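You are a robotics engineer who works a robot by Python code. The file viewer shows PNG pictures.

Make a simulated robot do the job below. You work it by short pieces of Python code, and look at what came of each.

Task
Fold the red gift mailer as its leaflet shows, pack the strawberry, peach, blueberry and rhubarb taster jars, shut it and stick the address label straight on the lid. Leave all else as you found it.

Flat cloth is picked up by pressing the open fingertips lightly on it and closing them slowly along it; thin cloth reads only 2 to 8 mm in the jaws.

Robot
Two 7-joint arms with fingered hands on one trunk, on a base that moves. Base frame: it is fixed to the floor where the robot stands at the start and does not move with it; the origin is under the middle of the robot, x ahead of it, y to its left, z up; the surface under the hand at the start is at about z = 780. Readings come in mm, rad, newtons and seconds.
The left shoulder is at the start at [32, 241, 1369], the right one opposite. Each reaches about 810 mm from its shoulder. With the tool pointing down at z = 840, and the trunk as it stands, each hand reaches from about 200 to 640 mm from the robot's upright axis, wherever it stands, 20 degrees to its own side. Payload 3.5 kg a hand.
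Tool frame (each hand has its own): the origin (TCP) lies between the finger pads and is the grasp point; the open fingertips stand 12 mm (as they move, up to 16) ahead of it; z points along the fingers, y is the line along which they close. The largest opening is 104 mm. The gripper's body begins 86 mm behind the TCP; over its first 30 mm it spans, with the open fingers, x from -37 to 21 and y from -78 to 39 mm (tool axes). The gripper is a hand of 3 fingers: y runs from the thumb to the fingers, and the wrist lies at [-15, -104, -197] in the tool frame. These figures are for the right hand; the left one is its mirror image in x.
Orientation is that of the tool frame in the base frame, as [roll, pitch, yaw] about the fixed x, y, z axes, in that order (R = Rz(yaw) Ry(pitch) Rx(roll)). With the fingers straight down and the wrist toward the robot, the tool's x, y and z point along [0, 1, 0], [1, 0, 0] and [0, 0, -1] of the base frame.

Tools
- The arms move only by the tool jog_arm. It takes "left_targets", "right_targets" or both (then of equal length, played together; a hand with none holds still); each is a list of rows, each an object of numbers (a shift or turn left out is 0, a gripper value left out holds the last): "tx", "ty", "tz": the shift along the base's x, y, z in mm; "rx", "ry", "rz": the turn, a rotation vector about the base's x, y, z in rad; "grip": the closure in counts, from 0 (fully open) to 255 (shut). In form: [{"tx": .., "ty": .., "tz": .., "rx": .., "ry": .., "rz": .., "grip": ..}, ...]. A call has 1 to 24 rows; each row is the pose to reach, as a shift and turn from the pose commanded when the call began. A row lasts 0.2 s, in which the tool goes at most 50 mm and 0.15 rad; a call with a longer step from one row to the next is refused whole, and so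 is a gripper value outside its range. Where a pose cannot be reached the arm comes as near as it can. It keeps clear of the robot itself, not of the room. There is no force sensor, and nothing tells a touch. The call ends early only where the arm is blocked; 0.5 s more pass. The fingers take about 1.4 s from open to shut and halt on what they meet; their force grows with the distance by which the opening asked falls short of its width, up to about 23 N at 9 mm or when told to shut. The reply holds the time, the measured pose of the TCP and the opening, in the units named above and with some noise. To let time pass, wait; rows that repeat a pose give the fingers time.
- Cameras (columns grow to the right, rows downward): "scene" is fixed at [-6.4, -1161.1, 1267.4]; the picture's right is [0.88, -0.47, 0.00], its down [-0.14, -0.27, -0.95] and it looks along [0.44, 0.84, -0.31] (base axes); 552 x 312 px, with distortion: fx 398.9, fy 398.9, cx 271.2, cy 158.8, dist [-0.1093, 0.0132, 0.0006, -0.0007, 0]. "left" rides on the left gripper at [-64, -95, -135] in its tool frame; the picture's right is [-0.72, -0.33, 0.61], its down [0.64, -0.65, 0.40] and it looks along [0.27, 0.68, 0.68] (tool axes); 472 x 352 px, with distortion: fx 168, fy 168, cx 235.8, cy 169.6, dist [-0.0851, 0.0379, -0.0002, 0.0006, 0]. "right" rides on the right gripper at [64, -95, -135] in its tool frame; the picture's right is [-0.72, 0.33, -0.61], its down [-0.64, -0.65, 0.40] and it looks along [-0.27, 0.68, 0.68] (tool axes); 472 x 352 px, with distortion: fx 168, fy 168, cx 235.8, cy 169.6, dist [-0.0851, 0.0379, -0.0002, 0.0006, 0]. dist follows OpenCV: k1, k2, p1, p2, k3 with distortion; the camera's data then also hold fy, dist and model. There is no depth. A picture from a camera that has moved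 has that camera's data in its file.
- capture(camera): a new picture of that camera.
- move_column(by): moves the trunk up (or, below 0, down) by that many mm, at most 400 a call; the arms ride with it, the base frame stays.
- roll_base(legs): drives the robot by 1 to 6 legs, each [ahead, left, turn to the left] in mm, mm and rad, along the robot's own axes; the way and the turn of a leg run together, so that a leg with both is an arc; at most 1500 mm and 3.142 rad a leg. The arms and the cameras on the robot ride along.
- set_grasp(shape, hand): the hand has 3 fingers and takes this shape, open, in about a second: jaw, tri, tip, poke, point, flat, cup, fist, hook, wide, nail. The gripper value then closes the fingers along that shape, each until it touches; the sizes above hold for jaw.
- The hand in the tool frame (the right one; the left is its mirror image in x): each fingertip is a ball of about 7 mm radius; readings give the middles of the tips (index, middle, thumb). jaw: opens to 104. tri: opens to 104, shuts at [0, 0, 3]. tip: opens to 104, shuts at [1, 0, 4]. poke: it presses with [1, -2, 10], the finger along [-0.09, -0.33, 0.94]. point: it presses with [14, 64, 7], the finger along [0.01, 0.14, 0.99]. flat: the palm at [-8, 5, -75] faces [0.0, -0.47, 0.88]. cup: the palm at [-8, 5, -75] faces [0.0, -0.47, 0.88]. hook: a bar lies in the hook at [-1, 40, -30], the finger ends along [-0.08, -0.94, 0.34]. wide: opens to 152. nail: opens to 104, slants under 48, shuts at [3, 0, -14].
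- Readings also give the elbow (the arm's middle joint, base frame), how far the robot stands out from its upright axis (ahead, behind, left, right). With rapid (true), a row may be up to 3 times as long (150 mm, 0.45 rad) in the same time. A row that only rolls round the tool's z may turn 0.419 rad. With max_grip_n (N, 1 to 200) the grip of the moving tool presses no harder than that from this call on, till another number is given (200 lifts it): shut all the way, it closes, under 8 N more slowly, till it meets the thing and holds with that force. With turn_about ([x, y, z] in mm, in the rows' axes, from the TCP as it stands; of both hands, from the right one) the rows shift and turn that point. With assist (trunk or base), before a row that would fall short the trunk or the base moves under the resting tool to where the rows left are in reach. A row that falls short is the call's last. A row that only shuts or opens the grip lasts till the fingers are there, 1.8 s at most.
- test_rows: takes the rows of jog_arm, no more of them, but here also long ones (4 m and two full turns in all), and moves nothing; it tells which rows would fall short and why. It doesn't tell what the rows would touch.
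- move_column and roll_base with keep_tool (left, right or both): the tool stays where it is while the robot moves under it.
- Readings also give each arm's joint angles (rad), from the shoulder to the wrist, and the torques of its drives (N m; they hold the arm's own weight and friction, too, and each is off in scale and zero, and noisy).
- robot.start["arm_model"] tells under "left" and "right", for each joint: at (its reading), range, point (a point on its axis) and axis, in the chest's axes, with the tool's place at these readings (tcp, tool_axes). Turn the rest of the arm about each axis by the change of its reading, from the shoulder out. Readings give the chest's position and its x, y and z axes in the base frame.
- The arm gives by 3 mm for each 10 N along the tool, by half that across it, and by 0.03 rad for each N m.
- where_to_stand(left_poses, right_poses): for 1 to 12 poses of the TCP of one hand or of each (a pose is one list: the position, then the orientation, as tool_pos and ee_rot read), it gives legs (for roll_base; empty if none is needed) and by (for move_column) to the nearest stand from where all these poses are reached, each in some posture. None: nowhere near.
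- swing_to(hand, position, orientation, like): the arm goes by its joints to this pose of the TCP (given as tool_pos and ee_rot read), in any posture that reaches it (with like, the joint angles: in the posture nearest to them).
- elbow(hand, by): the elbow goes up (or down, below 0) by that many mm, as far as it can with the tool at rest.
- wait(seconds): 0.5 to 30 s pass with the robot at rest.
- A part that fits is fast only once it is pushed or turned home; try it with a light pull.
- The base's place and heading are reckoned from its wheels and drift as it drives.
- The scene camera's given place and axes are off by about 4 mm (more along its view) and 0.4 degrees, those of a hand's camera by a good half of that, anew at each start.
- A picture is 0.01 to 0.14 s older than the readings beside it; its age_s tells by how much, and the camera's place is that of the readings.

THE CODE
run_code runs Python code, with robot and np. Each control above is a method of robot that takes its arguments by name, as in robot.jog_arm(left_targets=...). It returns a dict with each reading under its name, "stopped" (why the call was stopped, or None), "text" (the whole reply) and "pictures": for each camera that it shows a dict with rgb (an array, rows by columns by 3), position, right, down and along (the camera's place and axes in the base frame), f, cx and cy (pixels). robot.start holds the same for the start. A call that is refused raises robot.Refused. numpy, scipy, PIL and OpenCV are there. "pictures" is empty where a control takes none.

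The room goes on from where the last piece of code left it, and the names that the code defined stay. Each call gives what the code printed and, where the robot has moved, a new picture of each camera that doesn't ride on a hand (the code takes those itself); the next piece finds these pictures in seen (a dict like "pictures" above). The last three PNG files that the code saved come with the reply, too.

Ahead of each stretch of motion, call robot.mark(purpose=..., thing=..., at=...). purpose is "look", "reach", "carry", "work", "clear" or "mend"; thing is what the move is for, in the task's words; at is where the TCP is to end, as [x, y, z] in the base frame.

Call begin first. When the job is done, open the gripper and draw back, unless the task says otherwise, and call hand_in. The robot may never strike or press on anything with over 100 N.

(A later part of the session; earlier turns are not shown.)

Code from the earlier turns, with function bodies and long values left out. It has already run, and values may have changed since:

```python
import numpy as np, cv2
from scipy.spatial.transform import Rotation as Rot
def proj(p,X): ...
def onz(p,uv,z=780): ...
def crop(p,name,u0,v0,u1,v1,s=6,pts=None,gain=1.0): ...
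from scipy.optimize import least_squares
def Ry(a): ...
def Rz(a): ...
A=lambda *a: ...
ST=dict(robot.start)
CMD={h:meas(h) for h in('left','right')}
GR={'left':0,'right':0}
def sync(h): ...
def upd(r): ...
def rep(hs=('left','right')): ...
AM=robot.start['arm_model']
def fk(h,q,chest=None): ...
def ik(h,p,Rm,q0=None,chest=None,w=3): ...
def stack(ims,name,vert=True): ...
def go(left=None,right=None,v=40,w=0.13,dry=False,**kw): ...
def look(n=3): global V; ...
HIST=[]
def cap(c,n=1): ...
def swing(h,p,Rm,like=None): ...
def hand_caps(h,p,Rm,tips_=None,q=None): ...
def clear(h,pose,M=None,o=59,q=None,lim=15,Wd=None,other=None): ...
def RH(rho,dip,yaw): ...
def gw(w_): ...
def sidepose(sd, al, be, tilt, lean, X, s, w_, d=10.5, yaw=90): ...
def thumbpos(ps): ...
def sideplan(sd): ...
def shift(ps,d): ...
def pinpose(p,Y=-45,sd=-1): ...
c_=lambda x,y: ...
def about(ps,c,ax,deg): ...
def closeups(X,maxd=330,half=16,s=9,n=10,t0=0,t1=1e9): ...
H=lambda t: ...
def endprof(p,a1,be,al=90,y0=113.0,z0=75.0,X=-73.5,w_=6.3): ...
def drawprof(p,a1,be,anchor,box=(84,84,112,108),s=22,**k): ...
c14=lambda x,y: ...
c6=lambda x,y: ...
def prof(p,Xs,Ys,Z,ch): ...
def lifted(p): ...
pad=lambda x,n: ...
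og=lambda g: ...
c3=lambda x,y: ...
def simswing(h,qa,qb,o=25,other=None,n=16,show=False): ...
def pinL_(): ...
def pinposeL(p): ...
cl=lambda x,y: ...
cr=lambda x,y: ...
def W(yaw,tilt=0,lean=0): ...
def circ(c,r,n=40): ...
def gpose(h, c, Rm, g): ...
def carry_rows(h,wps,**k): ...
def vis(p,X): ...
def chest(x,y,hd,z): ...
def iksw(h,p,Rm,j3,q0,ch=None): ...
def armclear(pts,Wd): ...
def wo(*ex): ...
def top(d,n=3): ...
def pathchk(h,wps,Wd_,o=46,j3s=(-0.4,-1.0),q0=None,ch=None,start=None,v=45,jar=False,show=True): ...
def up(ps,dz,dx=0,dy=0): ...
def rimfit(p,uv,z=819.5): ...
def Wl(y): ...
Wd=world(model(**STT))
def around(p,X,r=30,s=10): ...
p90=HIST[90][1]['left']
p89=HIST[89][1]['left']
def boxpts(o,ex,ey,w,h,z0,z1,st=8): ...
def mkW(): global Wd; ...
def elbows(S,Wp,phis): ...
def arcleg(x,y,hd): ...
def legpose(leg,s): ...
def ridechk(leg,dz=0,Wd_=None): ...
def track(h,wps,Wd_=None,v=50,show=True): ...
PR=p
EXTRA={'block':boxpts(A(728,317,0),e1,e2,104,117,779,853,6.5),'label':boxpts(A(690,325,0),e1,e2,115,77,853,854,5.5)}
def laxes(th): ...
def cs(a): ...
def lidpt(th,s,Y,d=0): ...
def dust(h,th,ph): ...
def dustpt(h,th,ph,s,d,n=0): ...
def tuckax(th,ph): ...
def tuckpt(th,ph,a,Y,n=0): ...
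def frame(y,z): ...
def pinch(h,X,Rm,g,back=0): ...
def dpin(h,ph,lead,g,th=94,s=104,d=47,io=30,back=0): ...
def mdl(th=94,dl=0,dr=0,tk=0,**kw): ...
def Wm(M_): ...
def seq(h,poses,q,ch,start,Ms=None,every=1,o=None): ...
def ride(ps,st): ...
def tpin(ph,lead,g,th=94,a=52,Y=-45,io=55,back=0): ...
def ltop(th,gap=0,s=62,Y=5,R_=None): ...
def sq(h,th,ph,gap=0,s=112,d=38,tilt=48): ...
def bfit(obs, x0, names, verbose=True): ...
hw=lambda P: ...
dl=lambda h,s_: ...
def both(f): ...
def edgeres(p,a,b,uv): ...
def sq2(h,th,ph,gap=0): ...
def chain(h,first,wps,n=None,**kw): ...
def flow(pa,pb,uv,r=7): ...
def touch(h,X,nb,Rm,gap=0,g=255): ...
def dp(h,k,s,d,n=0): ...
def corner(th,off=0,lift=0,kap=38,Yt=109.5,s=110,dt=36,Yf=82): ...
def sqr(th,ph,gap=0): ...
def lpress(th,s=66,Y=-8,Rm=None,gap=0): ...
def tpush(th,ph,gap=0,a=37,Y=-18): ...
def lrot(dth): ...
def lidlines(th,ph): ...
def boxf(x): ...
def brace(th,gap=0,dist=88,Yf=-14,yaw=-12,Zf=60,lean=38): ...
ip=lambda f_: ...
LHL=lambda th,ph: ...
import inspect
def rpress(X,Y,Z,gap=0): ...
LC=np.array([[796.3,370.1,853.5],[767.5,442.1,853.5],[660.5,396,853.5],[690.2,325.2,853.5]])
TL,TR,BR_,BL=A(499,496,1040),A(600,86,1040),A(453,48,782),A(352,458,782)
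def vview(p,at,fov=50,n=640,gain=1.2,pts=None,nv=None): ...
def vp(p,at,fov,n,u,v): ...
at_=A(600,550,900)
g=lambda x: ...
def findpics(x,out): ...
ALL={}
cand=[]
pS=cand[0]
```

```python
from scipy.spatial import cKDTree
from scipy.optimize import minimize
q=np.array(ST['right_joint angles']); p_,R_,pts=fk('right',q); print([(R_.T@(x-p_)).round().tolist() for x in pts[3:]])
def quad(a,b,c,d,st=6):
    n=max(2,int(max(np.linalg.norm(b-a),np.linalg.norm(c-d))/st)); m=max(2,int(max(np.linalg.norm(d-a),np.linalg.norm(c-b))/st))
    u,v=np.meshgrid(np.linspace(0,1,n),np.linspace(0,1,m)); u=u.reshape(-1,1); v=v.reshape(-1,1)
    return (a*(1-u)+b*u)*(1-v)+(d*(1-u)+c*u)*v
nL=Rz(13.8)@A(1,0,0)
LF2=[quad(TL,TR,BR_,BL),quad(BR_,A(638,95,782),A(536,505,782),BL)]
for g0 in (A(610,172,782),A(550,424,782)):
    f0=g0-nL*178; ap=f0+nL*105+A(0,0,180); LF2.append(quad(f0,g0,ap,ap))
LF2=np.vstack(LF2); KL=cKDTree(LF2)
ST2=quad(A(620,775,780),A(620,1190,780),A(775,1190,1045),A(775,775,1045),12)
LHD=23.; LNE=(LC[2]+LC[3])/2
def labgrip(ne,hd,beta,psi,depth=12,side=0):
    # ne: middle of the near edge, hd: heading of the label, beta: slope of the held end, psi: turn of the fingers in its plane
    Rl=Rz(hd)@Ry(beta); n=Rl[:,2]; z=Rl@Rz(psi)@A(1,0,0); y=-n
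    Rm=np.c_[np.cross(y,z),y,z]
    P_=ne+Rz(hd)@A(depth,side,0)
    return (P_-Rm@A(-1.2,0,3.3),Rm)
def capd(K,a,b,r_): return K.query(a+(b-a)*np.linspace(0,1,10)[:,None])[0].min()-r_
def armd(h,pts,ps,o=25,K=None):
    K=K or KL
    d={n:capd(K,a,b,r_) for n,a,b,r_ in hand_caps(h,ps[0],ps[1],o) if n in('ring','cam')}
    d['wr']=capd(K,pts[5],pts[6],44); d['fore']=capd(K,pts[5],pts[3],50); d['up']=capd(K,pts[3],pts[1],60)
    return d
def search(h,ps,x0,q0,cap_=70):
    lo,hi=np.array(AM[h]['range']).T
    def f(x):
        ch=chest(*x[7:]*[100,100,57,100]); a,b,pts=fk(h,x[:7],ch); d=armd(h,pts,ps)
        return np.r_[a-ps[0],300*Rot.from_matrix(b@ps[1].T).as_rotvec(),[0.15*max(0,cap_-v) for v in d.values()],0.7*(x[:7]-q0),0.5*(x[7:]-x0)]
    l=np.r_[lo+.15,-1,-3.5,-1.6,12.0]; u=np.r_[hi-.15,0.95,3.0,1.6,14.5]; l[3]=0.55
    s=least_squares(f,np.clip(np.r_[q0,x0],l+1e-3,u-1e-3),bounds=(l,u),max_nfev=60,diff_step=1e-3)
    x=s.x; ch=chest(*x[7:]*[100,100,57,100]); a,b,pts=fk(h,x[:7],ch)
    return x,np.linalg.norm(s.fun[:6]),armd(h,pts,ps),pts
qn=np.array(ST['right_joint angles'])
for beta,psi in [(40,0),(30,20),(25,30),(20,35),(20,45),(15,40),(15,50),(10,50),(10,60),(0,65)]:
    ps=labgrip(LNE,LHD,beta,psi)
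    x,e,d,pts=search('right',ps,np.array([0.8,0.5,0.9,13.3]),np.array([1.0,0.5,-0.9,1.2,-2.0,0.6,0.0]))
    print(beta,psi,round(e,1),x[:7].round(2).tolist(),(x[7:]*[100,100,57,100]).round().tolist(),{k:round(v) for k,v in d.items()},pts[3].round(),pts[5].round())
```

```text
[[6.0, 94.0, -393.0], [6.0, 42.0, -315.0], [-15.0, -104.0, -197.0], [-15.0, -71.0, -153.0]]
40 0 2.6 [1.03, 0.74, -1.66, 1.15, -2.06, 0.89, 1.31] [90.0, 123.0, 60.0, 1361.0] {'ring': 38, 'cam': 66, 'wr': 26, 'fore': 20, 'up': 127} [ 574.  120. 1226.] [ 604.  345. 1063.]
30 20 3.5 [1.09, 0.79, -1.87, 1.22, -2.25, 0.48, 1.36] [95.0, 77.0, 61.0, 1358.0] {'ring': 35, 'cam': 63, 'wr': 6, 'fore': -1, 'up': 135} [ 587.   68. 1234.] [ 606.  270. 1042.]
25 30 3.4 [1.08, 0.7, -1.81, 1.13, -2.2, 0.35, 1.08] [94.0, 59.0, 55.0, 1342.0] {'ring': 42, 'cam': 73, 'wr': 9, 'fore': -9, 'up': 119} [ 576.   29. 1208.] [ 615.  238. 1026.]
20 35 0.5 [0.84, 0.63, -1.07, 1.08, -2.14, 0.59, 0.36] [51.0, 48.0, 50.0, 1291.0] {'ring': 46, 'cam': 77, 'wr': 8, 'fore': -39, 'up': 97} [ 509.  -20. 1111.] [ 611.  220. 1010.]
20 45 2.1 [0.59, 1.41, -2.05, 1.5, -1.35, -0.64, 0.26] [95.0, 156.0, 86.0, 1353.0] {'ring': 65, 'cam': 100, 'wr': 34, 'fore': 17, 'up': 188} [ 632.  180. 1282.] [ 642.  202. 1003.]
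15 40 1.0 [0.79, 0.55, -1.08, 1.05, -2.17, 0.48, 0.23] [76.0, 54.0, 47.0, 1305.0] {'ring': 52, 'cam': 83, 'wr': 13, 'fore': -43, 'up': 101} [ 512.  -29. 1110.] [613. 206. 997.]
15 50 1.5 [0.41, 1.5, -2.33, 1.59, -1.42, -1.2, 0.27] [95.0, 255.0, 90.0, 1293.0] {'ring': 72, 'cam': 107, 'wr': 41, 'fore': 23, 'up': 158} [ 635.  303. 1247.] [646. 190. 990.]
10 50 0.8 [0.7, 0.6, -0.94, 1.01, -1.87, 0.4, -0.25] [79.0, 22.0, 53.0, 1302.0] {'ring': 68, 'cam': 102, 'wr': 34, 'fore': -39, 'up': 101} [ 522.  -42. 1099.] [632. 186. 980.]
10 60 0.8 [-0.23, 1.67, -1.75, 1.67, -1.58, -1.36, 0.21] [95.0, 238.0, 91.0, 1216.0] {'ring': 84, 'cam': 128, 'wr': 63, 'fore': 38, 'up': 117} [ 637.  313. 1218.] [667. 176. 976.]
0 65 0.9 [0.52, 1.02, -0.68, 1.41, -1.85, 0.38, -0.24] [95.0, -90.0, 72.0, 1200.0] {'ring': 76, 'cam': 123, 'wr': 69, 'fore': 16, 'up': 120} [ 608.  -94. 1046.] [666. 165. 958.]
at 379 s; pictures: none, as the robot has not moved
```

```python
KL=cKDTree(np.vstack([LF2,ST2]))
def search(h,ps,x0,q0,cap_=70,ylim=(-3.5,3.0),xmax=0.95):
    lo,hi=np.array(AM[h]['range']).T
    def f(x):
        ch=chest(*x[7:]*[100,100,57,100]); a,b,pts=fk(h,x[:7],ch); d=armd(h,pts,ps)
        return np.r_[a-ps[0],300*Rot.from_matrix(b@ps[1].T).as_rotvec(),[0.15*max(0,cap_-v) for v in d.values()],1.0*(x[:7]-q0),0.5*(x[7:]-x0),0.5*max(0,290-np.hypot(330-x[7]*100,490-x[8]*100))]
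    l=np.r_[lo+.15,-1,ylim[0],-1.6,12.0]; u=np.r_[hi-.15,xmax,ylim[1],1.6,14.5]; l[3]=0.55
    s=least_squares(f,np.clip(np.r_[q0,x0],l+1e-3,u-1e-3),bounds=(l,u),max_nfev=60,diff_step=1e-3)
    x=s.x; ch=chest(*x[7:]*[100,100,57,100]); a,b,pts=fk(h,x[:7],ch)
    return x,np.linalg.norm(s.fun[:6]),armd(h,pts,ps),pts
print(ST['left_joint angles'])
for yl,x0 in[((-3.5,3.2),[0.9,2.5,-1.1,13.5]),((6.5,9),[0.9,7,-1.2,13.0])]:
  for beta,psi in [(45,0),(40,0),(35,-20),(30,-30),(25,-45),(20,-50),(15,-55),(15,-65),(10,-70)]:
    ps=labgrip(LNE,LHD,beta,psi); best=None
    for q0 in ([0.7,0.7,-1.1,1.2,1.2,-0.5,0.9],[0.7,0.7,-1.1,1.2,-1.5,0.5,0.0]):
        x,e,d,pts=search('left',ps,np.array(x0),np.array(q0),ylim=yl)
        print(beta,psi,round(e,1),x[:7].round(2).tolist(),(x[7:]*[100,100,57,100]).round().tolist(),{k:round(v) for k,v in d.items()},pts[3].round(),pts[5].round())
```

```text
[0.75, 0.436, -1.175, 1.436, 0.944, -0.724, 0.951]
45 0 1.4 [0.35, 1.34, -1.52, 1.49, 0.94, -0.49, -0.94] [95.0, 276.0, -68.0, 1419.0] {'ring': 55, 'cam': 78, 'wr': 47, 'fore': 43, 'up': 240} [ 603.  427. 1328.] [ 632.  324. 1070.]
45 0 1.4 [0.59, 1.04, -1.59, 0.99, -1.72, 0.54, 1.33] [60.0, 159.0, -47.0, 1448.0] {'ring': 55, 'cam': 78, 'wr': 47, 'fore': 43, 'up': 202} [ 496.  405. 1301.] [ 632.  324. 1070.]
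40 0 2.4 [0.34, 1.28, -1.52, 1.47, 0.75, -0.57, -0.77] [95.0, 279.0, -67.0, 1429.0] {'ring': 43, 'cam': 63, 'wr': 30, 'fore': 24, 'up': 232} [ 598.  425. 1321.] [ 616.  317. 1063.]
40 0 2.4 [0.53, 1.09, -1.52, 0.98, -1.83, 0.5, 1.39] [39.0, 132.0, -48.0, 1437.0] {'ring': 43, 'cam': 63, 'wr': 30, 'fore': 24, 'up': 200} [ 474.  387. 1295.] [ 616.  317. 1063.]
35 -20 3.7 [0.33, 1.22, -1.51, 1.5, 0.12, -0.52, -0.55] [94.0, 287.0, -60.0, 1431.0] {'ring': 29, 'cam': 53, 'wr': 6, 'fore': 0, 'up': 216} [ 570.  491. 1307.] [ 579.  377. 1052.]
35 -20 3.8 [0.5, 1.09, -1.41, 1.03, -1.91, 0.28, 1.13] [10.0, 174.0, -45.0, 1418.0] {'ring': 29, 'cam': 53, 'wr': 6, 'fore': 0, 'up': 188} [ 430.  455. 1276.] [ 579.  377. 1052.]
30 -30 4.1 [0.35, 1.2, -1.55, 1.53, -0.21, -0.55, -0.44] [94.0, 295.0, -57.0, 1417.0] {'ring': 28, 'cam': 54, 'wr': -6, 'fore': -12, 'up': 198} [ 558.  521. 1290.] [ 560.  405. 1035.]
30 -30 4.3 [0.38, 1.03, -1.35, 1.05, -2.23, 0.07, 1.14] [74.0, 118.0, -35.0, 1437.0] {'ring': 28, 'cam': 54, 'wr': -6, 'fore': -16, 'up': 187} [ 423.  466. 1273.] [ 560.  405. 1037.]
25 -45 3.4 [0.69, 1.3, -1.79, 1.75, -0.44, -0.55, -0.54] [95.0, 313.0, -48.0, 1344.0] {'ring': 40, 'cam': 70, 'wr': 5, 'fore': -6, 'up': 178} [ 549.  591. 1254.] [ 552.  449. 1013.]
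25 -45 3.8 [0.31, 0.98, -1.3, 1.07, -1.84, -0.12, 0.51] [90.0, 184.0, -35.0, 1434.0] {'ring': 40, 'cam': 70, 'wr': 5, 'fore': -20, 'up': 166} [ 432.  524. 1254.] [ 552.  450. 1012.]
20 -50 2.7 [-0.11, 0.74, -0.46, 1.0, 2.28, -0.15, 2.05] [95.0, 201.0, -38.0, 1450.0] {'ring': 43, 'cam': 74, 'wr': 5, 'fore': -39, 'up': 157} [ 378.  531. 1217.] [ 543.  460. 1003.]
20 -50 3.2 [0.18, 1.08, -1.43, 1.12, -1.55, -0.43, 0.31] [95.0, 183.0, -44.0, 1433.0] {'ring': 43, 'cam': 74, 'wr': 7, 'fore': -20, 'up': 170} [ 472.  504. 1268.] [ 545.  460. 1001.]
15 -55 1.3 [-0.16, 0.81, -0.16, 1.0, 2.15, -0.47, 1.9] [78.0, 92.0, -31.0, 1385.0] {'ring': 44, 'cam': 78, 'wr': 7, 'fore': -41, 'up': 160} [ 323.  475. 1171.] [535. 470. 988.]
15 -55 3.6 [0.32, 0.95, -1.35, 1.1, -1.59, -0.28, 0.06] [95.0, 227.0, -36.0, 1421.0] {'ring': 44, 'cam': 78, 'wr': 12, 'fore': -33, 'up': 152} [ 438.  558. 1233.] [540. 472. 987.]
15 -65 2.1 [0.31, 1.39, -1.18, 1.87, 2.48, 0.33, 2.26] [95.0, 320.0, -40.0, 1267.0] {'ring': 62, 'cam': 102, 'wr': 36, 'fore': 14, 'up': 159} [ 500.  676. 1191.] [556. 501. 979.]
15 -65 2.1 [0.35, 1.44, -1.52, 1.78, -1.11, -0.57, -0.29] [95.0, 320.0, -50.0, 1304.0] {'ring': 62, 'cam': 102, 'wr': 36, 'fore': 13, 'up': 165} [ 550.  611. 1237.] [557. 501. 980.]
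10 -70 1.7 [0.36, 1.34, -1.11, 1.88, 2.71, 0.25, 1.84] [95.0, 320.0, -34.0, 1247.0] {'ring': 64, 'cam': 108, 'wr': 43, 'fore': 24, 'up': 157} [ 474.  701. 1157.] [557. 510. 970.]
10 -70 1.6 [0.55, 0.96, -1.04, 1.68, -2.33, 0.34, 0.36] [95.0, 320.0, -20.0, 1253.0] {'ring': 64, 'cam': 108, 'wr': 43, 'fore': 25, 'up': 176} [ 402.  713. 1084.] [557. 510. 970.]
45 0 1.4 [1.04, 1.31, -1.49, 1.49, 1.32, -1.12, -1.0] [95.0, 659.0, -85.0, 1271.0] {'ring': 55, 'cam': 78, 'wr': 47, 'fore': 43, 'up': 153} [ 630.  566. 1211.] [ 632.  324. 1070.]
45 0 1.4 [1.02, 0.83, -1.91, 0.73, -1.4, 0.8, 1.79] [73.0, 653.0, -82.0, 1392.0] {'ring': 55, 'cam': 78, 'wr': 47, 'fore': 43, 'up': 165} [ 542.  508. 1261.] [ 632.  324. 1070.]
40 0 2.4 [1.04, 1.31, -1.52, 1.51, 1.23, -1.15, -0.9] [95.0, 661.0, -86.0, 1275.0] {'ring': 43, 'cam': 63, 'wr': 30, 'fore': 24, 'up': 150} [ 627.  553. 1213.] [ 616.  317. 1063.]
40 0 2.4 [0.7, 0.86, -1.52, 0.55, -1.59, 0.79, 1.76] [57.0, 654.0, -91.0, 1423.0] {'ring': 43, 'cam': 63, 'wr': 30, 'fore': 24, 'up': 156} [ 505.  487. 1256.] [ 616.  317. 1063.]
35 -20 3.7 [0.93, 1.28, -1.56, 1.65, 0.79, -0.96, -0.78] [95.0, 660.0, -83.0, 1303.0] {'ring': 29, 'cam': 53, 'wr': 6, 'fore': 0, 'up': 178} [ 628.  590. 1226.] [ 579.  377. 1052.]
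35 -20 3.6 [0.45, 1.24, -1.05, 0.88, -1.81, 0.62, 1.51] [-71.0, 660.0, -90.0, 1330.0] {'ring': 29, 'cam': 53, 'wr': 6, 'fore': 0, 'up': 139} [ 446.  555. 1223.] [ 578.  377. 1052.]
30 -30 4.1 [0.92, 1.22, -1.65, 1.66, 0.53, -0.93, -0.71] [95.0, 667.0, -82.0, 1312.0] {'ring': 28, 'cam': 54, 'wr': -6, 'fore': -12, 'up': 182} [ 624.  602. 1224.] [ 560.  405. 1035.]
30 -30 4.1 [0.53, 1.25, -1.25, 1.11, -2.27, 0.52, 1.91] [-45.0, 661.0, -87.0, 1335.0] {'ring': 28, 'cam': 54, 'wr': -6, 'fore': -12, 'up': 153} [ 479.  588. 1231.] [ 560.  405. 1036.]
25 -45 3.4 [0.82, 1.27, -1.66, 1.75, 0.14, -0.88, -0.62] [95.0, 660.0, -81.0, 1307.0] {'ring': 40, 'cam': 70, 'wr': 5, 'fore': -1, 'up': 187} [ 628.  622. 1218.] [ 551.  449. 1012.]
25 -45 3.6 [0.63, 1.07, -1.16, 1.19, -2.64, 0.57, 1.81] [-18.0, 696.0, -77.0, 1315.0] {'ring': 40, 'cam': 70, 'wr': 5, 'fore': -9, 'up': 161} [ 495.  667. 1179.] [ 552.  449. 1013.]
20 -50 3.2 [0.85, 1.21, -1.72, 1.73, 0.03, -0.92, -0.66] [95.0, 661.0, -78.0, 1306.0] {'ring': 43, 'cam': 74, 'wr': 7, 'fore': 1, 'up': 183} [ 625.  629. 1207.] [544. 460. 999.]
20 -50 3.2 [0.64, 0.93, -0.73, 1.58, -2.7, 0.98, 1.37] [-3.0, 682.0, -63.0, 1200.0] {'ring': 43, 'cam': 74, 'wr': 7, 'fore': 1, 'up': 177} [ 501.  734. 1039.] [544. 460. 999.]
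15 -55 3.4 [-0.17, 0.89, -0.67, 1.26, 2.71, 0.69, 2.42] [91.0, 652.0, -91.0, 1418.0] {'ring': 44, 'cam': 78, 'wr': 12, 'fore': -4, 'up': 170} [ 555.  635. 1214.] [540. 472. 987.]
15 -55 3.2 [0.86, 0.84, -1.03, 1.37, -2.71, 0.78, 1.29] [-28.0, 666.0, -56.0, 1215.0] {'ring': 44, 'cam': 78, 'wr': 12, 'fore': 2, 'up': 179} [ 470.  732. 1061.] [540. 472. 987.]
15 -65 2.2 [0.25, 0.77, -0.92, 1.1, 2.71, 0.46, 2.11] [89.0, 676.0, -75.0, 1400.0] {'ring': 62, 'cam': 102, 'wr': 36, 'fore': 22, 'up': 186} [ 533.  696. 1178.] [556. 501. 979.]
15 -65 2.0 [0.89, 0.45, -1.05, 1.2, -2.71, 0.67, 0.95] [32.0, 668.0, -40.0, 1232.0] {'ring': 62, 'cam': 102, 'wr': 36, 'fore': 27, 'up': 204} [ 466.  759. 1040.] [556. 501. 979.]
10 -70 1.6 [-0.12, 1.08, -0.67, 1.62, 2.71, 0.68, 2.11] [95.0, 660.0, -80.0, 1326.0] {'ring': 64, 'cam': 108, 'wr': 43, 'fore': 36, 'up': 169} [ 592.  707. 1165.] [557. 509. 970.]
10 -70 1.6 [0.72, 0.75, -0.82, 1.37, -2.71, 0.65, 0.9] [-3.0, 698.0, -54.0, 1212.0] {'ring': 64, 'cam': 108, 'wr': 43, 'fore': 37, 'up': 190} [ 475.  771. 1028.] [557. 509. 970.]
at 379 s; pictures: none, as the robot has not moved
```

```python
for beta,psi in [(38,10),(35,15),(30,25),(25,30),(25,38),(20,40),(15,45)]:
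    ps=labgrip(LNE,LHD,beta,psi,14)
    for h,x0,q0 in [('left',[0.9,1.5,-1.1,14],[0.35,1.34,-1.52,1.49,0.94,-0.49,-0.94]),('left',[0.9,1.0,-0.8,14],[0.59,1.04,-1.59,0.99,-1.72,0.54,1.33]),('right',[0.9,2,1.2,14],[0.59,1.41,-2.05,1.5,-1.35,-0.64,0.26]),('right',[0.9,2,1.2,14],[0.59,1.41,-2.05,1.5,-2.3,0.5,1.3])]:
        x,e,d,pts=search(h,ps,np.array(x0),np.array(q0))
        print(beta,psi,h,round(e,1),x[:7].round(2).tolist(),(x[7:]*[100,100,57,100]).round().tolist(),{k:round(v) for k,v in d.items()},pts[3].round(),pts[5].round())
```

```text
38 10 left 2.2 [0.29, 1.37, -1.53, 1.45, 0.9, -0.55, -0.88] [90.0, 154.0, -62.0, 1407.0] {'ring': 50, 'cam': 65, 'wr': 33, 'fore': 27, 'up': 227} [ 582.  357. 1323.] [ 629.  285. 1056.]
38 10 left 2.1 [0.58, 1.18, -1.59, 1.15, -1.98, 0.65, 1.7] [55.0, 107.0, -49.0, 1411.0] {'ring': 50, 'cam': 65, 'wr': 33, 'fore': 27, 'up': 193} [ 502.  369. 1292.] [ 628.  285. 1057.]
38 10 right 2.6 [0.57, 1.39, -2.09, 1.45, -0.68, -0.27, 0.17] [60.0, 280.0, 86.0, 1414.0] {'ring': 40, 'cam': 71, 'wr': 26, 'fore': 20, 'up': 242} [ 594.  295. 1339.] [ 614.  311. 1060.]
38 10 right 2.6 [0.73, 1.22, -1.75, 1.41, -2.31, 0.39, 1.55] [71.0, 217.0, 73.0, 1401.0] {'ring': 40, 'cam': 71, 'wr': 26, 'fore': 20, 'up': 199} [ 593.  167. 1299.] [ 614.  311. 1060.]
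35 15 left 2.5 [0.31, 1.36, -1.56, 1.43, 0.91, -0.62, -0.82] [90.0, 140.0, -63.0, 1403.0] {'ring': 50, 'cam': 61, 'wr': 29, 'fore': 23, 'up': 219} [ 584.  337. 1316.] [ 630.  267. 1048.]
35 15 left 2.4 [0.73, 1.23, -1.94, 1.18, -1.96, 0.57, 1.96] [56.0, 97.0, -54.0, 1406.0] {'ring': 50, 'cam': 61, 'wr': 29, 'fore': 23, 'up': 204} [ 530.  323. 1304.] [ 630.  267. 1048.]
35 15 right 3.0 [0.61, 1.37, -2.04, 1.46, -0.66, -0.29, 0.02] [66.0, 260.0, 83.0, 1409.0] {'ring': 39, 'cam': 69, 'wr': 19, 'fore': 13, 'up': 233} [ 600.  254. 1330.] [ 613.  292. 1053.]
35 15 right 3.0 [0.68, 1.22, -1.71, 1.35, -2.39, 0.27, 1.53] [57.0, 214.0, 72.0, 1402.0] {'ring': 39, 'cam': 69, 'wr': 19, 'fore': 13, 'up': 195} [ 577.  156. 1295.] [ 613.  292. 1053.]
30 25 left 2.3 [0.26, 1.41, -1.56, 1.47, 0.98, -0.71, -0.65] [91.0, 131.0, -68.0, 1378.0] {'ring': 59, 'cam': 54, 'wr': 30, 'fore': 24, 'up': 208} [ 602.  292. 1303.] [ 639.  236. 1031.]
30 25 left 2.5 [0.6, 1.15, -1.64, 0.92, -1.92, 0.75, 1.77] [33.0, 29.0, -49.0, 1390.0] {'ring': 59, 'cam': 54, 'wr': 30, 'fore': 11, 'up': 172} [ 484.  277. 1262.] [ 639.  236. 1032.]
30 25 right 3.2 [0.62, 1.37, -1.96, 1.46, -0.97, -0.32, 0.12] [67.0, 229.0, 80.0, 1390.0] {'ring': 43, 'cam': 74, 'wr': 15, 'fore': 9, 'up': 213} [ 601.  200. 1312.] [ 619.  257. 1038.]
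30 25 right 3.2 [0.7, 1.18, -1.65, 1.37, -2.52, 0.2, 1.41] [67.0, 203.0, 66.0, 1383.0] {'ring': 43, 'cam': 74, 'wr': 15, 'fore': 6, 'up': 170} [ 578.  104. 1269.] [ 619.  257. 1039.]
25 30 left 2.3 [0.79, 1.44, -1.9, 1.62, 1.15, -1.01, -0.46] [95.0, 300.0, -78.0, 1330.0] {'ring': 62, 'cam': 47, 'wr': 28, 'fore': 22, 'up': 188} [ 636.  332. 1274.] [ 638.  220. 1018.]
25 30 left 2.3 [1.04, 1.35, -2.41, 1.53, -2.08, 0.76, 2.71] [93.0, 167.0, -70.0, 1358.0] {'ring': 62, 'cam': 47, 'wr': 28, 'fore': 19, 'up': 202} [ 623.  265. 1294.] [ 638.  220. 1018.]
25 30 right 3.1 [0.59, 1.37, -1.91, 1.56, -0.95, -0.43, -0.08] [89.0, 231.0, 77.0, 1376.0] {'ring': 44, 'cam': 75, 'wr': 11, 'fore': 4, 'up': 201} [ 621.  176. 1298.] [ 616.  239. 1025.]
25 30 right 3.3 [0.82, 1.16, -1.66, 1.5, -2.71, 0.28, 1.5] [82.0, 160.0, 63.0, 1344.0] {'ring': 44, 'cam': 75, 'wr': 11, 'fore': -4, 'up': 139} [ 596.   57. 1237.] [ 617.  239. 1025.]
25 38 left 1.5 [0.29, 1.37, -1.63, 1.32, 1.2, -0.78, -0.67] [88.0, 97.0, -69.0, 1368.0] {'ring': 79, 'cam': 54, 'wr': 48, 'fore': 32, 'up': 185} [ 601.  242. 1282.] [ 660.  206. 1011.]
25 38 left 1.5 [0.66, 1.43, -1.99, 1.39, -1.94, 0.78, 2.46] [82.0, 84.0, -66.0, 1346.0] {'ring': 79, 'cam': 54, 'wr': 48, 'fore': 32, 'up': 184} [ 599.  241. 1281.] [ 660.  206. 1011.]
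25 38 right 2.4 [0.56, 1.4, -1.99, 1.51, -1.28, -0.53, 0.26] [95.0, 194.0, 83.0, 1370.0] {'ring': 58, 'cam': 92, 'wr': 27, 'fore': 17, 'up': 203} [ 631.  190. 1297.] [ 637.  221. 1019.]
25 38 right 2.6 [0.65, 1.17, -1.54, 1.44, -2.57, 0.08, 1.2] [95.0, 192.0, 62.0, 1358.0] {'ring': 58, 'cam': 92, 'wr': 27, 'fore': 8, 'up': 143} [ 598.   55. 1241.] [ 637.  221. 1019.]
20 40 left 1.6 [0.45, 1.42, -1.72, 1.48, 1.11, -0.93, -0.46] [95.0, 136.0, -70.0, 1340.0] {'ring': 79, 'cam': 49, 'wr': 45, 'fore': 28, 'up': 179} [ 619.  259. 1271.] [ 654.  197. 1000.]
20 40 left 1.7 [0.73, 1.41, -1.95, 1.49, -1.99, 0.98, 2.67] [90.0, 161.0, -69.0, 1334.0] {'ring': 79, 'cam': 49, 'wr': 45, 'fore': 28, 'up': 176} [ 618.  274. 1267.] [ 654.  198. 1000.]
20 40 right 2.6 [0.59, 1.38, -2.05, 1.52, -1.27, -0.63, 0.16] [95.0, 216.0, 80.0, 1364.0] {'ring': 57, 'cam': 90, 'wr': 24, 'fore': 8, 'up': 192} [ 630.  190. 1286.] [ 630.  212. 1007.]
20 40 right 2.7 [1.27, 1.43, -1.93, 1.67, -2.71, 0.31, 1.63] [95.0, -42.0, 83.0, 1240.0] {'ring': 57, 'cam': 90, 'wr': 24, 'fore': 2, 'up': 123} [ 641.   10. 1201.] [ 630.  212. 1007.]
15 45 left 1.1 [0.97, 1.46, -1.56, 1.78, 1.18, -1.65, -0.41] [95.0, 300.0, -67.0, 1210.0] {'ring': 86, 'cam': 50, 'wr': 52, 'fore': 38, 'up': 80} [ 635.  401. 1166.] [659. 186. 988.]
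15 45 left 1.1 [1.37, 1.38, -1.97, 1.76, -1.92, 1.64, 2.74] [95.0, 300.0, -64.0, 1207.0] {'ring': 86, 'cam': 50, 'wr': 52, 'fore': 38, 'up': 80} [ 637.  400. 1168.] [658. 186. 988.]
15 45 right 2.1 [0.61, 1.4, -2.11, 1.53, -1.33, -0.75, 0.12] [95.0, 212.0, 81.0, 1346.0] {'ring': 63, 'cam': 96, 'wr': 30, 'fore': 10, 'up': 180} [ 632.  190. 1273.] [632. 198. 994.]
15 45 right 3.2 [0.58, 1.2, -1.38, 1.43, -2.7, -0.01, 1.08] [70.0, 183.0, 60.0, 1321.0] {'ring': 63, 'cam': 96, 'wr': 30, 'fore': -14, 'up': 119} [ 570.   25. 1206.] [633. 199. 995.]
at 379 s; pictures: none, as the robot has not moved
```

```python
BETA,PSI=33,21
GL=labgrip(LNE+A(0,0,3),LHD,BETA,PSI,14)
x,e,d,pts=search('left',GL,np.array([0.9,1.5,-1.15,13.9]),np.array([0.35,1.35,-1.55,1.45,0.95,-0.65,-0.7]),xmax=0.92)
QL=x[:7]; STL=x[7:]*[100,100,57,100]; print(e,QL.round(2),STL.round(),{k:round(v) for k,v in d.items()},pts.round())
for dz in range(0,300,30):
    dd=armd('left',pts+A(0,0,dz),up(GL+(0,),dz),o=37)
    hd={n:capd(KL,a,b,r_) for n,a,b,r_ in hand_caps('left',GL[0]+A(0,0,dz),GL[1],37)}
    print(dz,{k:round(v) for k,v in dd.items()},min((round(v),k) for k,v in hd.items()))
print(clear('left',GL,None,o=37,Wd=EXTRA,lim=25)); print(min(min(a[2],b[2])-r_ for n,a,b,r_ in hand_caps('left',GL[0],GL[1],37))-GL[0][2])
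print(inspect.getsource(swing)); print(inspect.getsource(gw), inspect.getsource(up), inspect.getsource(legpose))
```

```text
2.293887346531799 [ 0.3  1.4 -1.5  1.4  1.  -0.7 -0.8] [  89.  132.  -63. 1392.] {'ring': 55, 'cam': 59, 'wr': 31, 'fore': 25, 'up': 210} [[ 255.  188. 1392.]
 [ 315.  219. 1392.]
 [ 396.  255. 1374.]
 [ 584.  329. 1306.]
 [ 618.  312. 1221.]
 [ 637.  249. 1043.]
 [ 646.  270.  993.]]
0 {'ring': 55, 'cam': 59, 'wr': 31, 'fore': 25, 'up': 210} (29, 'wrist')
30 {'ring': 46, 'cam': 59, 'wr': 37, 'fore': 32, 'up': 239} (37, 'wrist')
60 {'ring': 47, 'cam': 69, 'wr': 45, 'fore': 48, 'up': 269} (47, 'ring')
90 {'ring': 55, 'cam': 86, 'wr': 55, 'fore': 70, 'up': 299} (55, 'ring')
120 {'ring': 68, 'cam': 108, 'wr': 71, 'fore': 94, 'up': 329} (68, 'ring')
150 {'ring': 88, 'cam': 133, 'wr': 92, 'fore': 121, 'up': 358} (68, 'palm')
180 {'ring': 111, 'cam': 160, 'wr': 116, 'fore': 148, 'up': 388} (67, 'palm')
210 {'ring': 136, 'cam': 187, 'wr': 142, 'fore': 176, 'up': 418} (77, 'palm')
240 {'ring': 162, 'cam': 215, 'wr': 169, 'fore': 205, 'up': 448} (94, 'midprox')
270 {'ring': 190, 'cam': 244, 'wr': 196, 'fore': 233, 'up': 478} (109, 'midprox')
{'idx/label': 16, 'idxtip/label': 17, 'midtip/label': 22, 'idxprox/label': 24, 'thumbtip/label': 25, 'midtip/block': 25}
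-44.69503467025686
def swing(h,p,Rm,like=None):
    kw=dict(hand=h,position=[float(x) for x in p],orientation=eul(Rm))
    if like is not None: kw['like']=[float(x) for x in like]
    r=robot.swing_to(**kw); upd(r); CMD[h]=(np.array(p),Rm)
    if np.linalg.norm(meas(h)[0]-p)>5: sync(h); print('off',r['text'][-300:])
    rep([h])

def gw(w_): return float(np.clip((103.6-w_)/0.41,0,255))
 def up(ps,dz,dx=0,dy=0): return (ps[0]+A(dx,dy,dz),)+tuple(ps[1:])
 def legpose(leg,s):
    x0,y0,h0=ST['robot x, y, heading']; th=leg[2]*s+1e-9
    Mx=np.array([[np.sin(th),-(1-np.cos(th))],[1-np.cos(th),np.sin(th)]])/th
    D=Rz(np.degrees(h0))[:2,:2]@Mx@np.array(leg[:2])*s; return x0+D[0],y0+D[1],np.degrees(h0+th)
at 379 s; pictures: none, as the robot has not moved
```

```python
l0=(CMD['left'][0],CMD['left'][1],GR['left'])
wp=[shift(l0,(6,0,10)),shift(l0,(10,6,45)),shift(l0,(8,20,100))]
robot.mark(purpose='clear',thing='mailer lid',at=wp[-1][0].round().tolist())
go(left=wp,v=25)
look(4)
crop(V['right'],'r.png',40,40,300,330,4,gain=1.3)
crop(V['left'],'l.png',100,110,472,352,4,gain=1.2)
crop(V['scene'],'s.png',230,140,330,245,8,gain=1.4)
```

```text
t 380.3 stopped None
left [ 504.5 -229.4  954.8] err [-0.7  2.9 -0. ] [-0.   0.2  0.3] w 71.2 q [0.87, 0.57, -1.11, 1.7, 1.0, -0.93, 1.08] tq [11.21, 0.45, 5.4, 2.48, 0.14, 0.65, -0.11] elb [248.1, 99.9, 1123.3]
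   tips [[545.5, -239.5, 945.0], [544.3, -226.1, 934.3], [460.8, -229.1, 964.2]]
at 380 s; pictures: scene, r.png, l.png, s.png
```

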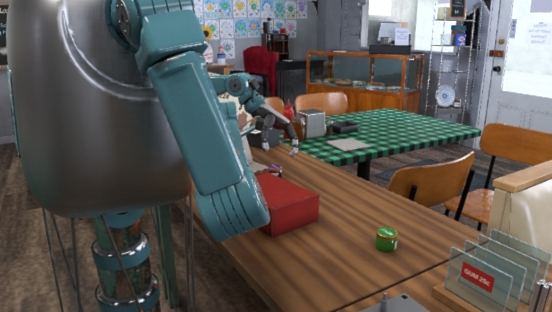

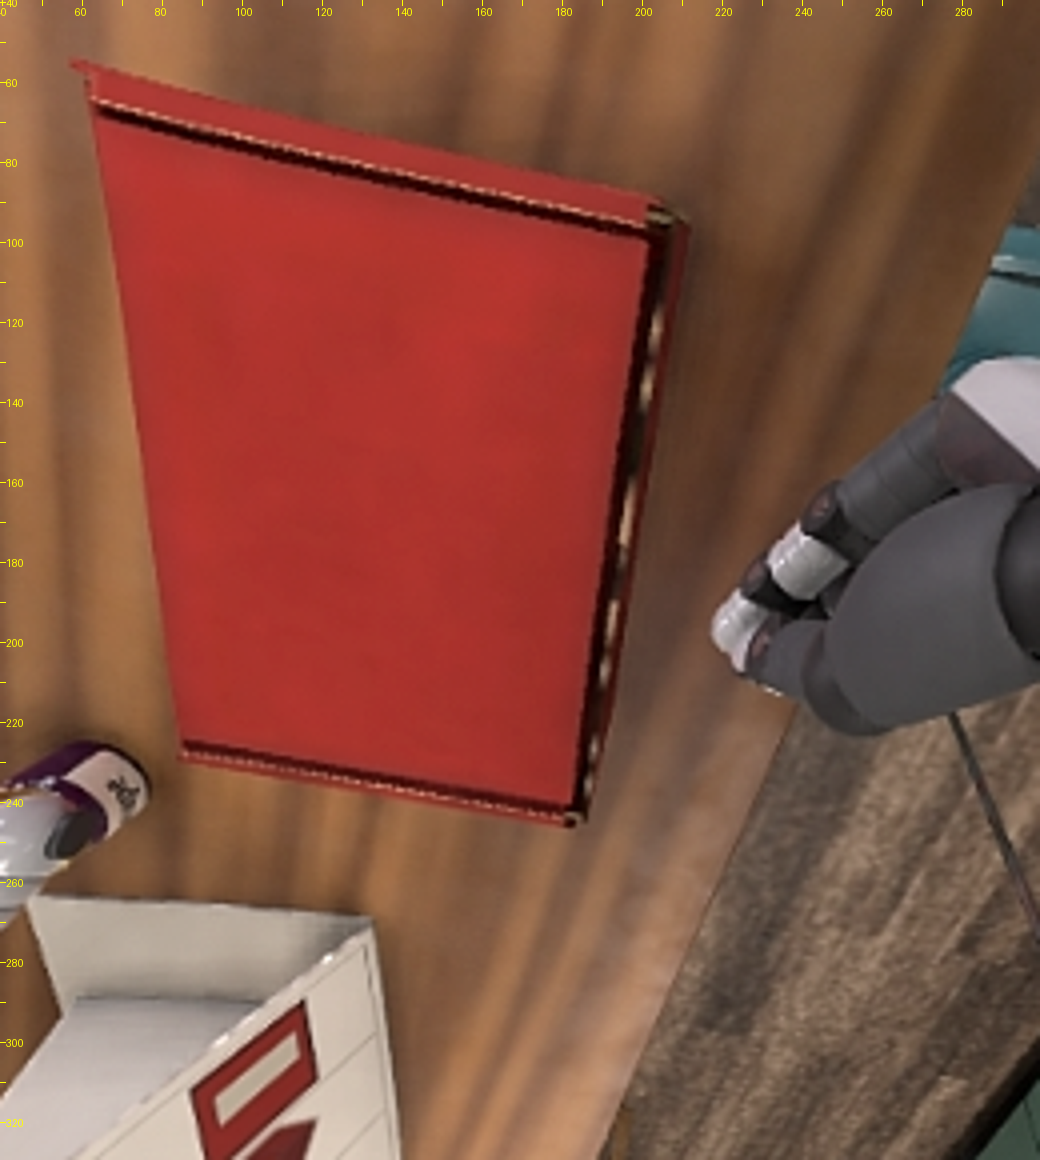

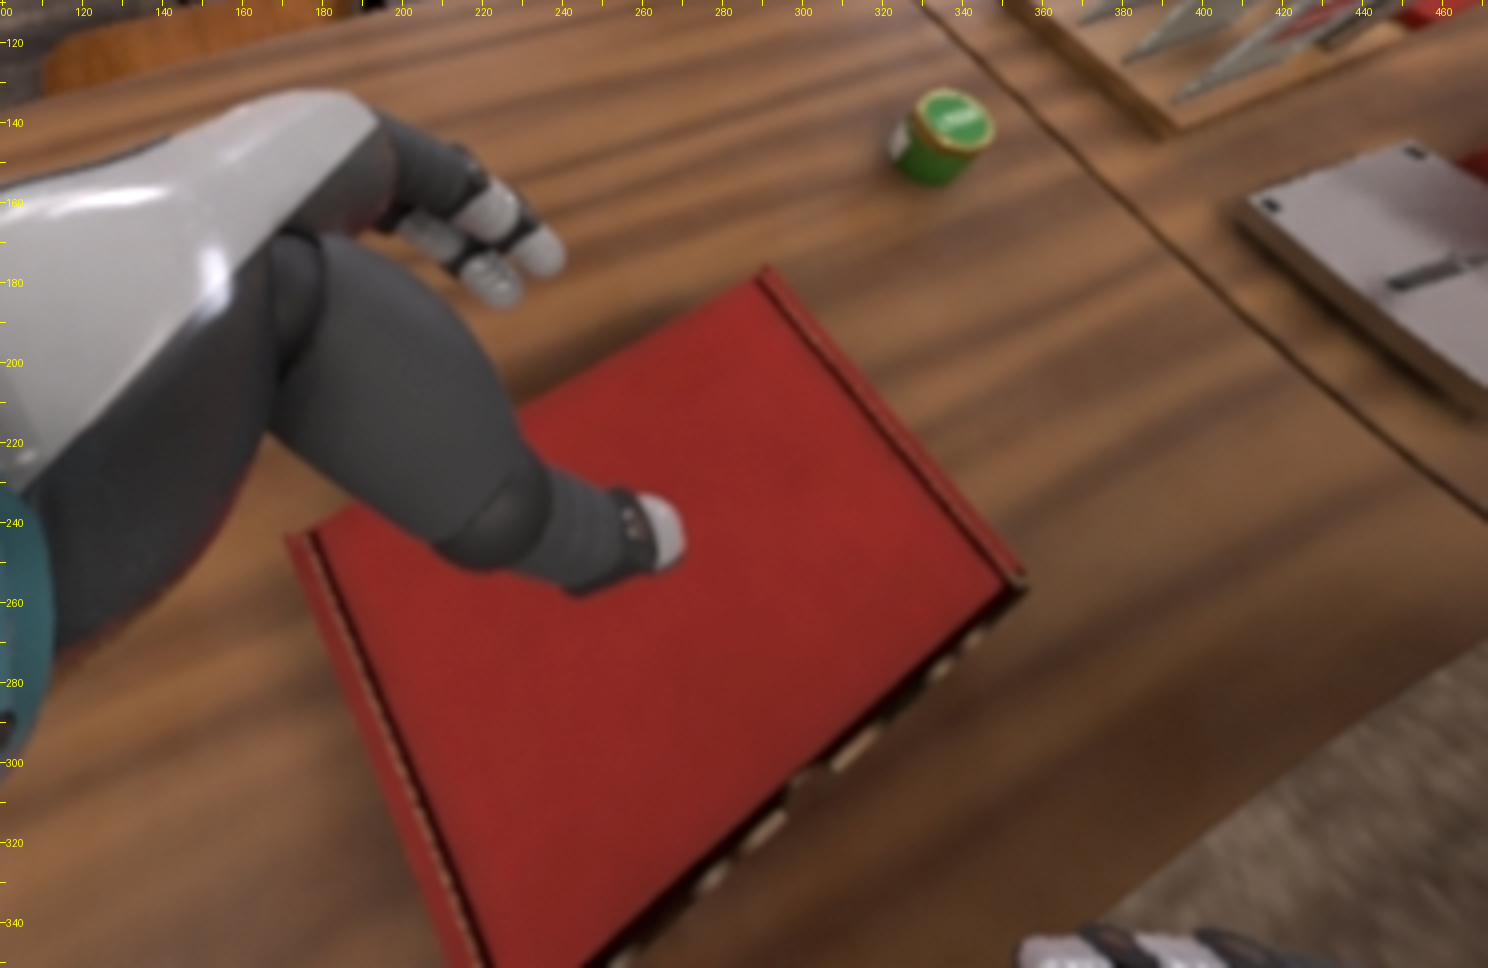

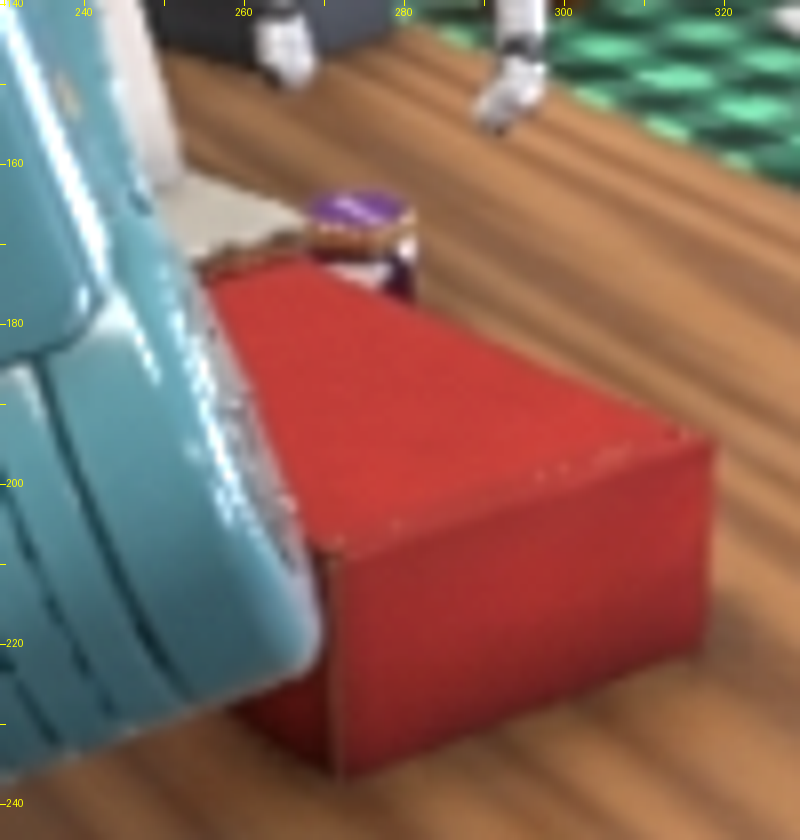

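```python
PSHUT=V
Wd=Wm(mdl(0,90,90,90)); Wd['leaflet']=LF2[::3]; Wd['stand2']=ST2
for k in['straw','blue','peach','rhub']: Wd.pop(k,None)
DZ=335
leg=arcleg(89,132,-63); print(leg); ridechk(leg,DZ,Wd)
chT=chest(89,132,-63,1300+DZ)
PRE=(GL[0]+A(0,0,1300+DZ-1392+25),GL[1])
qP,e,ptsP=ik('left',PRE[0],PRE[1],QL,chT); print(PRE[0].round(),qP.round(2),e,ptsP[3].round())
qa=np.array(ST['left_joint angles'])
for s in np.linspace(0,1,11):
    q=qa+(qP-qa)*s; a,b,pts=fk('left',q,chT)
    hd={n:capd(KL,x,y,r_) for n,x,y,r_ in hand_caps('left',a,b,44)}
    print(a.round(),min((round(v),k) for k,v in hd.items()),pts[3].round())
```

```text
[-179.82429446878606, 432.93720446403034, -1.2215574287564275]
47 -306 7 [([504.0, -229.0, 1290.0], {'fore/leaflet': 431}), ([331.0, -287.0, 1243.0], {'fore/SR': 531})]
22 -253 -2 [([486.0, -247.0, 1290.0], {'fore/leaflet': 430}), ([306.0, -278.0, 1243.0], {'fore/F': 544})]
6 -197 -11 [([465.0, -261.0, 1290.0], {'fore/leaflet': 426}), ([282.0, -264.0, 1243.0], {'fore/F': 559})]
-2 -139 -19 [([442.0, -272.0, 1290.0], {'upper/leaflet': 415}), ([261.0, -248.0, 1243.0], {'fore/F': 569})]
-1 -81 -28 [([418.0, -280.0, 1290.0], {'upper/leaflet': 398}), ([242.0, -228.0, 1243.0], {'fore/F': 577})]
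9 -23 -37 [([392.0, -284.0, 1290.0], {'upper/leaflet': 385}), ([227.0, -205.0, 1243.0], {'fore/F': 583})]
28 33 -46 [([367.0, -283.0, 1290.0], {'upper/leaflet': 374}), ([216.0, -181.0, 1243.0], {'fore/F': 586})]
55 85 -54 [([342.0, -279.0, 1290.0], {'upper/leaflet': 367}), ([208.0, -155.0, 1243.0], {'fore/SL': 588})]
89 132 -63 [([318.0, -271.0, 1290.0], {'upper/leaflet': 363}), ([204.0, -128.0, 1243.0], {'fore/SL': 591})]
[ 687.  363. 1126.] [ 0.3  1.4 -1.5  1.5  1.  -0.8 -0.8] 0.008719320698766391 [ 585.  340. 1571.]
[ 317. -266. 1318.] (489, 'ring') [ 533.   99. 1471.]
[ 359. -228. 1262.] (428, 'thumbtip') [ 544.  127. 1468.]
[ 401. -180. 1212.] (346, 'thumbtip') [ 554.  155. 1467.]
[ 443. -125. 1168.] (263, 'thumbtip') [ 562.  183. 1470.]
[ 483.  -63. 1132.] (183, 'thumbtip') [ 569.  211. 1475.]
[ 522.    4. 1106.] (111, 'thumbtip') [ 574.  237. 1484.]
[ 560.   75. 1090.] (57, 'midtip') [ 578.  262. 1496.]
[ 595.  148. 1083.] (5, 'midtip') [ 581.  286. 1511.]
[ 628.  221. 1087.] (27, 'mid') [ 583.  306. 1529.]
[ 659.  294. 1102.] (61, 'midprox') [ 584.  324. 1549.]
[ 687.  363. 1126.] (103, 'midprox') [ 585.  340. 1571.]
at 380 s; pictures: none, as the robot has not moved
```

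```python
PRE=(A(GL[0][0],GL[0][1],1140),GL[1])
robot.mark(purpose='reach',thing='address label',at=GL[0].round().tolist())
r=robot.move_column(by=DZ); upd(r); sync('left'); sync('right'); print(r['stopped'],ST['chest position'],np.round(ST['chest axes'],3),ST['robot x, y, heading']); rep(['left','right'])
x0,y0,h0=ST['robot x, y, heading']; Rr=Rz(np.degrees(h0)+63)
PREn=(A(x0,y0,0)+Rr@(PRE[0]-A(89,132,0)),Rr@PRE[1])
qP,e,ptsP=ik('left',PREn[0],PREn[1],QL); print(PREn[0].round(),qP.round(2),e)
qa=np.array(ST['left_joint angles'])
for s in np.linspace(0,1,11):
    q=qa+(qP-qa)*s; a,b,pts=fk('left',q)
    hd={n:capd(KL,x,y,r_) for n,x,y,r_ in hand_caps('left',a,b,44)}
    print(a.round(),min((round(v),k) for k,v in hd.items()),pts[3].round())
look(3)
```

```text
None [47.6, -306.1, 1635.1] [[ 1.   0.1 -0. ]
 [-0.1  1.   0. ]
 [ 0.   0.   1. ]] [47.2, -306.2, 0.122]
t 384.9 stopped None
left [ 505.4 -230.  1286.5] err [0. 0. 0.] [0. 0. 0.] w 71.2 q [0.67, 0.42, -0.83, 1.58, 0.95, -1.08, 0.86] tq [11.08, 0.15, 4.49, 3.76, 0.17, 0.57, 0.0] elb [218.3, 59.4, 1422.4]
   tips [[546.3, -240.1, 1276.6], [545.2, -226.7, 1265.9], [461.7, -229.7, 1296.0]]
right [ 330.8 -289.1 1243.2] err [0. 0. 0.] [0. 0. 0.] w 0.2 q [0.3, 0.52, -1.1, 2.23, -2.7, 1.47, 0.2] tq [5.35, 0.7, 2.91, 4.95, -0.03, -0.28, 0.06] elb [208.2, -658.1, 1375.7]
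   tips [[336.9, -289.1, 1239.5], [322.6, -283.0, 1241.6], [329.7, -287.6, 1242.9]]
[  35.  335. 1140.] [ 0.3  1.5 -1.5  1.6  1.  -0.8 -0.8] 0.013471803572680801
[ 505. -230. 1287.] (371, 'palm') [ 217.   59. 1423.]
[ 479. -179. 1235.] (316, 'mid') [ 197.   86. 1425.]
[ 447. -124. 1189.] (261, 'mid') [ 177.  111. 1430.]
[ 409.  -66. 1150.] (222, 'mid') [ 155.  135. 1439.]
[ 364.   -6. 1119.] (206, 'mid') [ 133.  156. 1451.]
[ 316.   55. 1098.] (217, 'midprox') [ 112.  176. 1466.]
[ 263.  116. 1086.] (245, 'midprox') [  91.  193. 1485.]
[ 207.  175. 1084.] (281, 'midprox') [  71.  207. 1506.]
[ 150.  232. 1093.] (325, 'midprox') [  53.  219. 1530.]
[  92.  286. 1112.] (377, 'midprox') [  36.  228. 1556.]
[  35.  335. 1140.] (434, 'palm') [  21.  233. 1585.]
at 385 s; pictures: scene
```

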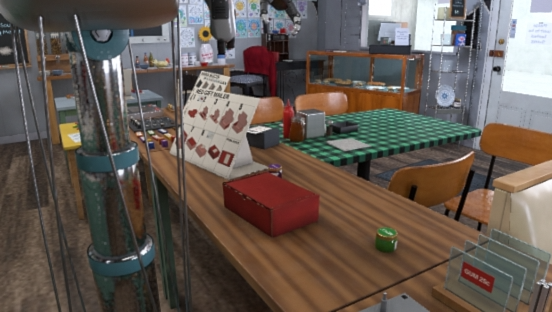

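```python
PSC=cap('scene',8)
swing('left',PREn[0],PREn[1],qP)
leg=arcleg(89,132,-63); ridechk(leg,0,Wd)
```

```text
t 387.5 stopped None
left [  35.3  336.2 1140.1] err [0.6 1.3 0.1] [-0.   0.2 -0.2] w 71.2 q [0.23, 1.49, -1.42, 1.58, 0.98, -0.78, -0.82] tq [1.78, 10.74, 1.99, -0.93, -0.16, -0.32, -0.05] elb [19.1, 231.9, 1584.3]
   tips [[28.6, 313.6, 1103.7], [44.2, 319.3, 1099.4], [32.3, 363.1, 1176.7]]
47 -306 7 [([35.0, 336.0, 1140.0], {'fore/leaflet': 463}), ([330.0, -289.0, 1244.0], {'fore/SR': 537})]
22 -253 -2 [([108.0, 384.0, 1140.0], {'fore/leaflet': 410}), ([305.0, -280.0, 1244.0], {'fore/SR': 548})]
6 -197 -11 [([188.0, 419.0, 1140.0], {'fore/leaflet': 360}), ([281.0, -266.0, 1244.0], {'fore/F': 561})]
-2 -139 -19 [([271.0, 442.0, 1140.0], {'fore/leaflet': 314}), ([260.0, -249.0, 1244.0], {'fore/F': 570})]
-1 -81 -28 [([358.0, 453.0, 1140.0], {'fore/leaflet': 277}), ([241.0, -229.0, 1244.0], {'fore/F': 578})]
9 -23 -37 [([445.0, 449.0, 1140.0], {'midtip/leaflet': 86}), ([225.0, -206.0, 1244.0], {'fore/F': 584})]
28 33 -46 [([530.0, 433.0, 1140.0], {'mid/leaflet': 52}), ([214.0, -182.0, 1244.0], {'fore/SL': 587})]
55 85 -54 [([612.0, 404.0, 1140.0], {'midprox/leaflet': 72}), ([206.0, -155.0, 1244.0], {'fore/F': 590})]
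89 132 -63 [([689.0, 363.0, 1140.0], {'fore/leaflet': 246}), ([202.0, -128.0, 1244.0], {'fore/SL': 592})]
at 388 s; pictures: scene
```

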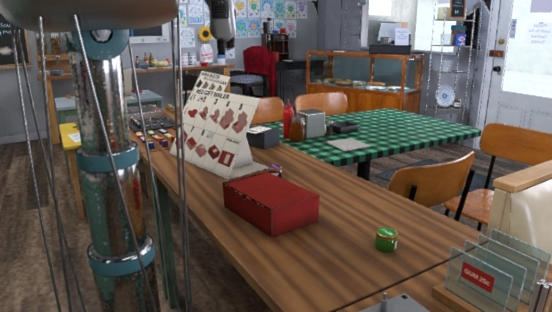

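```python
look(3)
crop(V['left'],'l.png',0,0,472,352,3,pts=np.r_[LC,[TL,TR,BR_,BL]],gain=1.1)
```

```text
at 388 s; pictures: l.png
```

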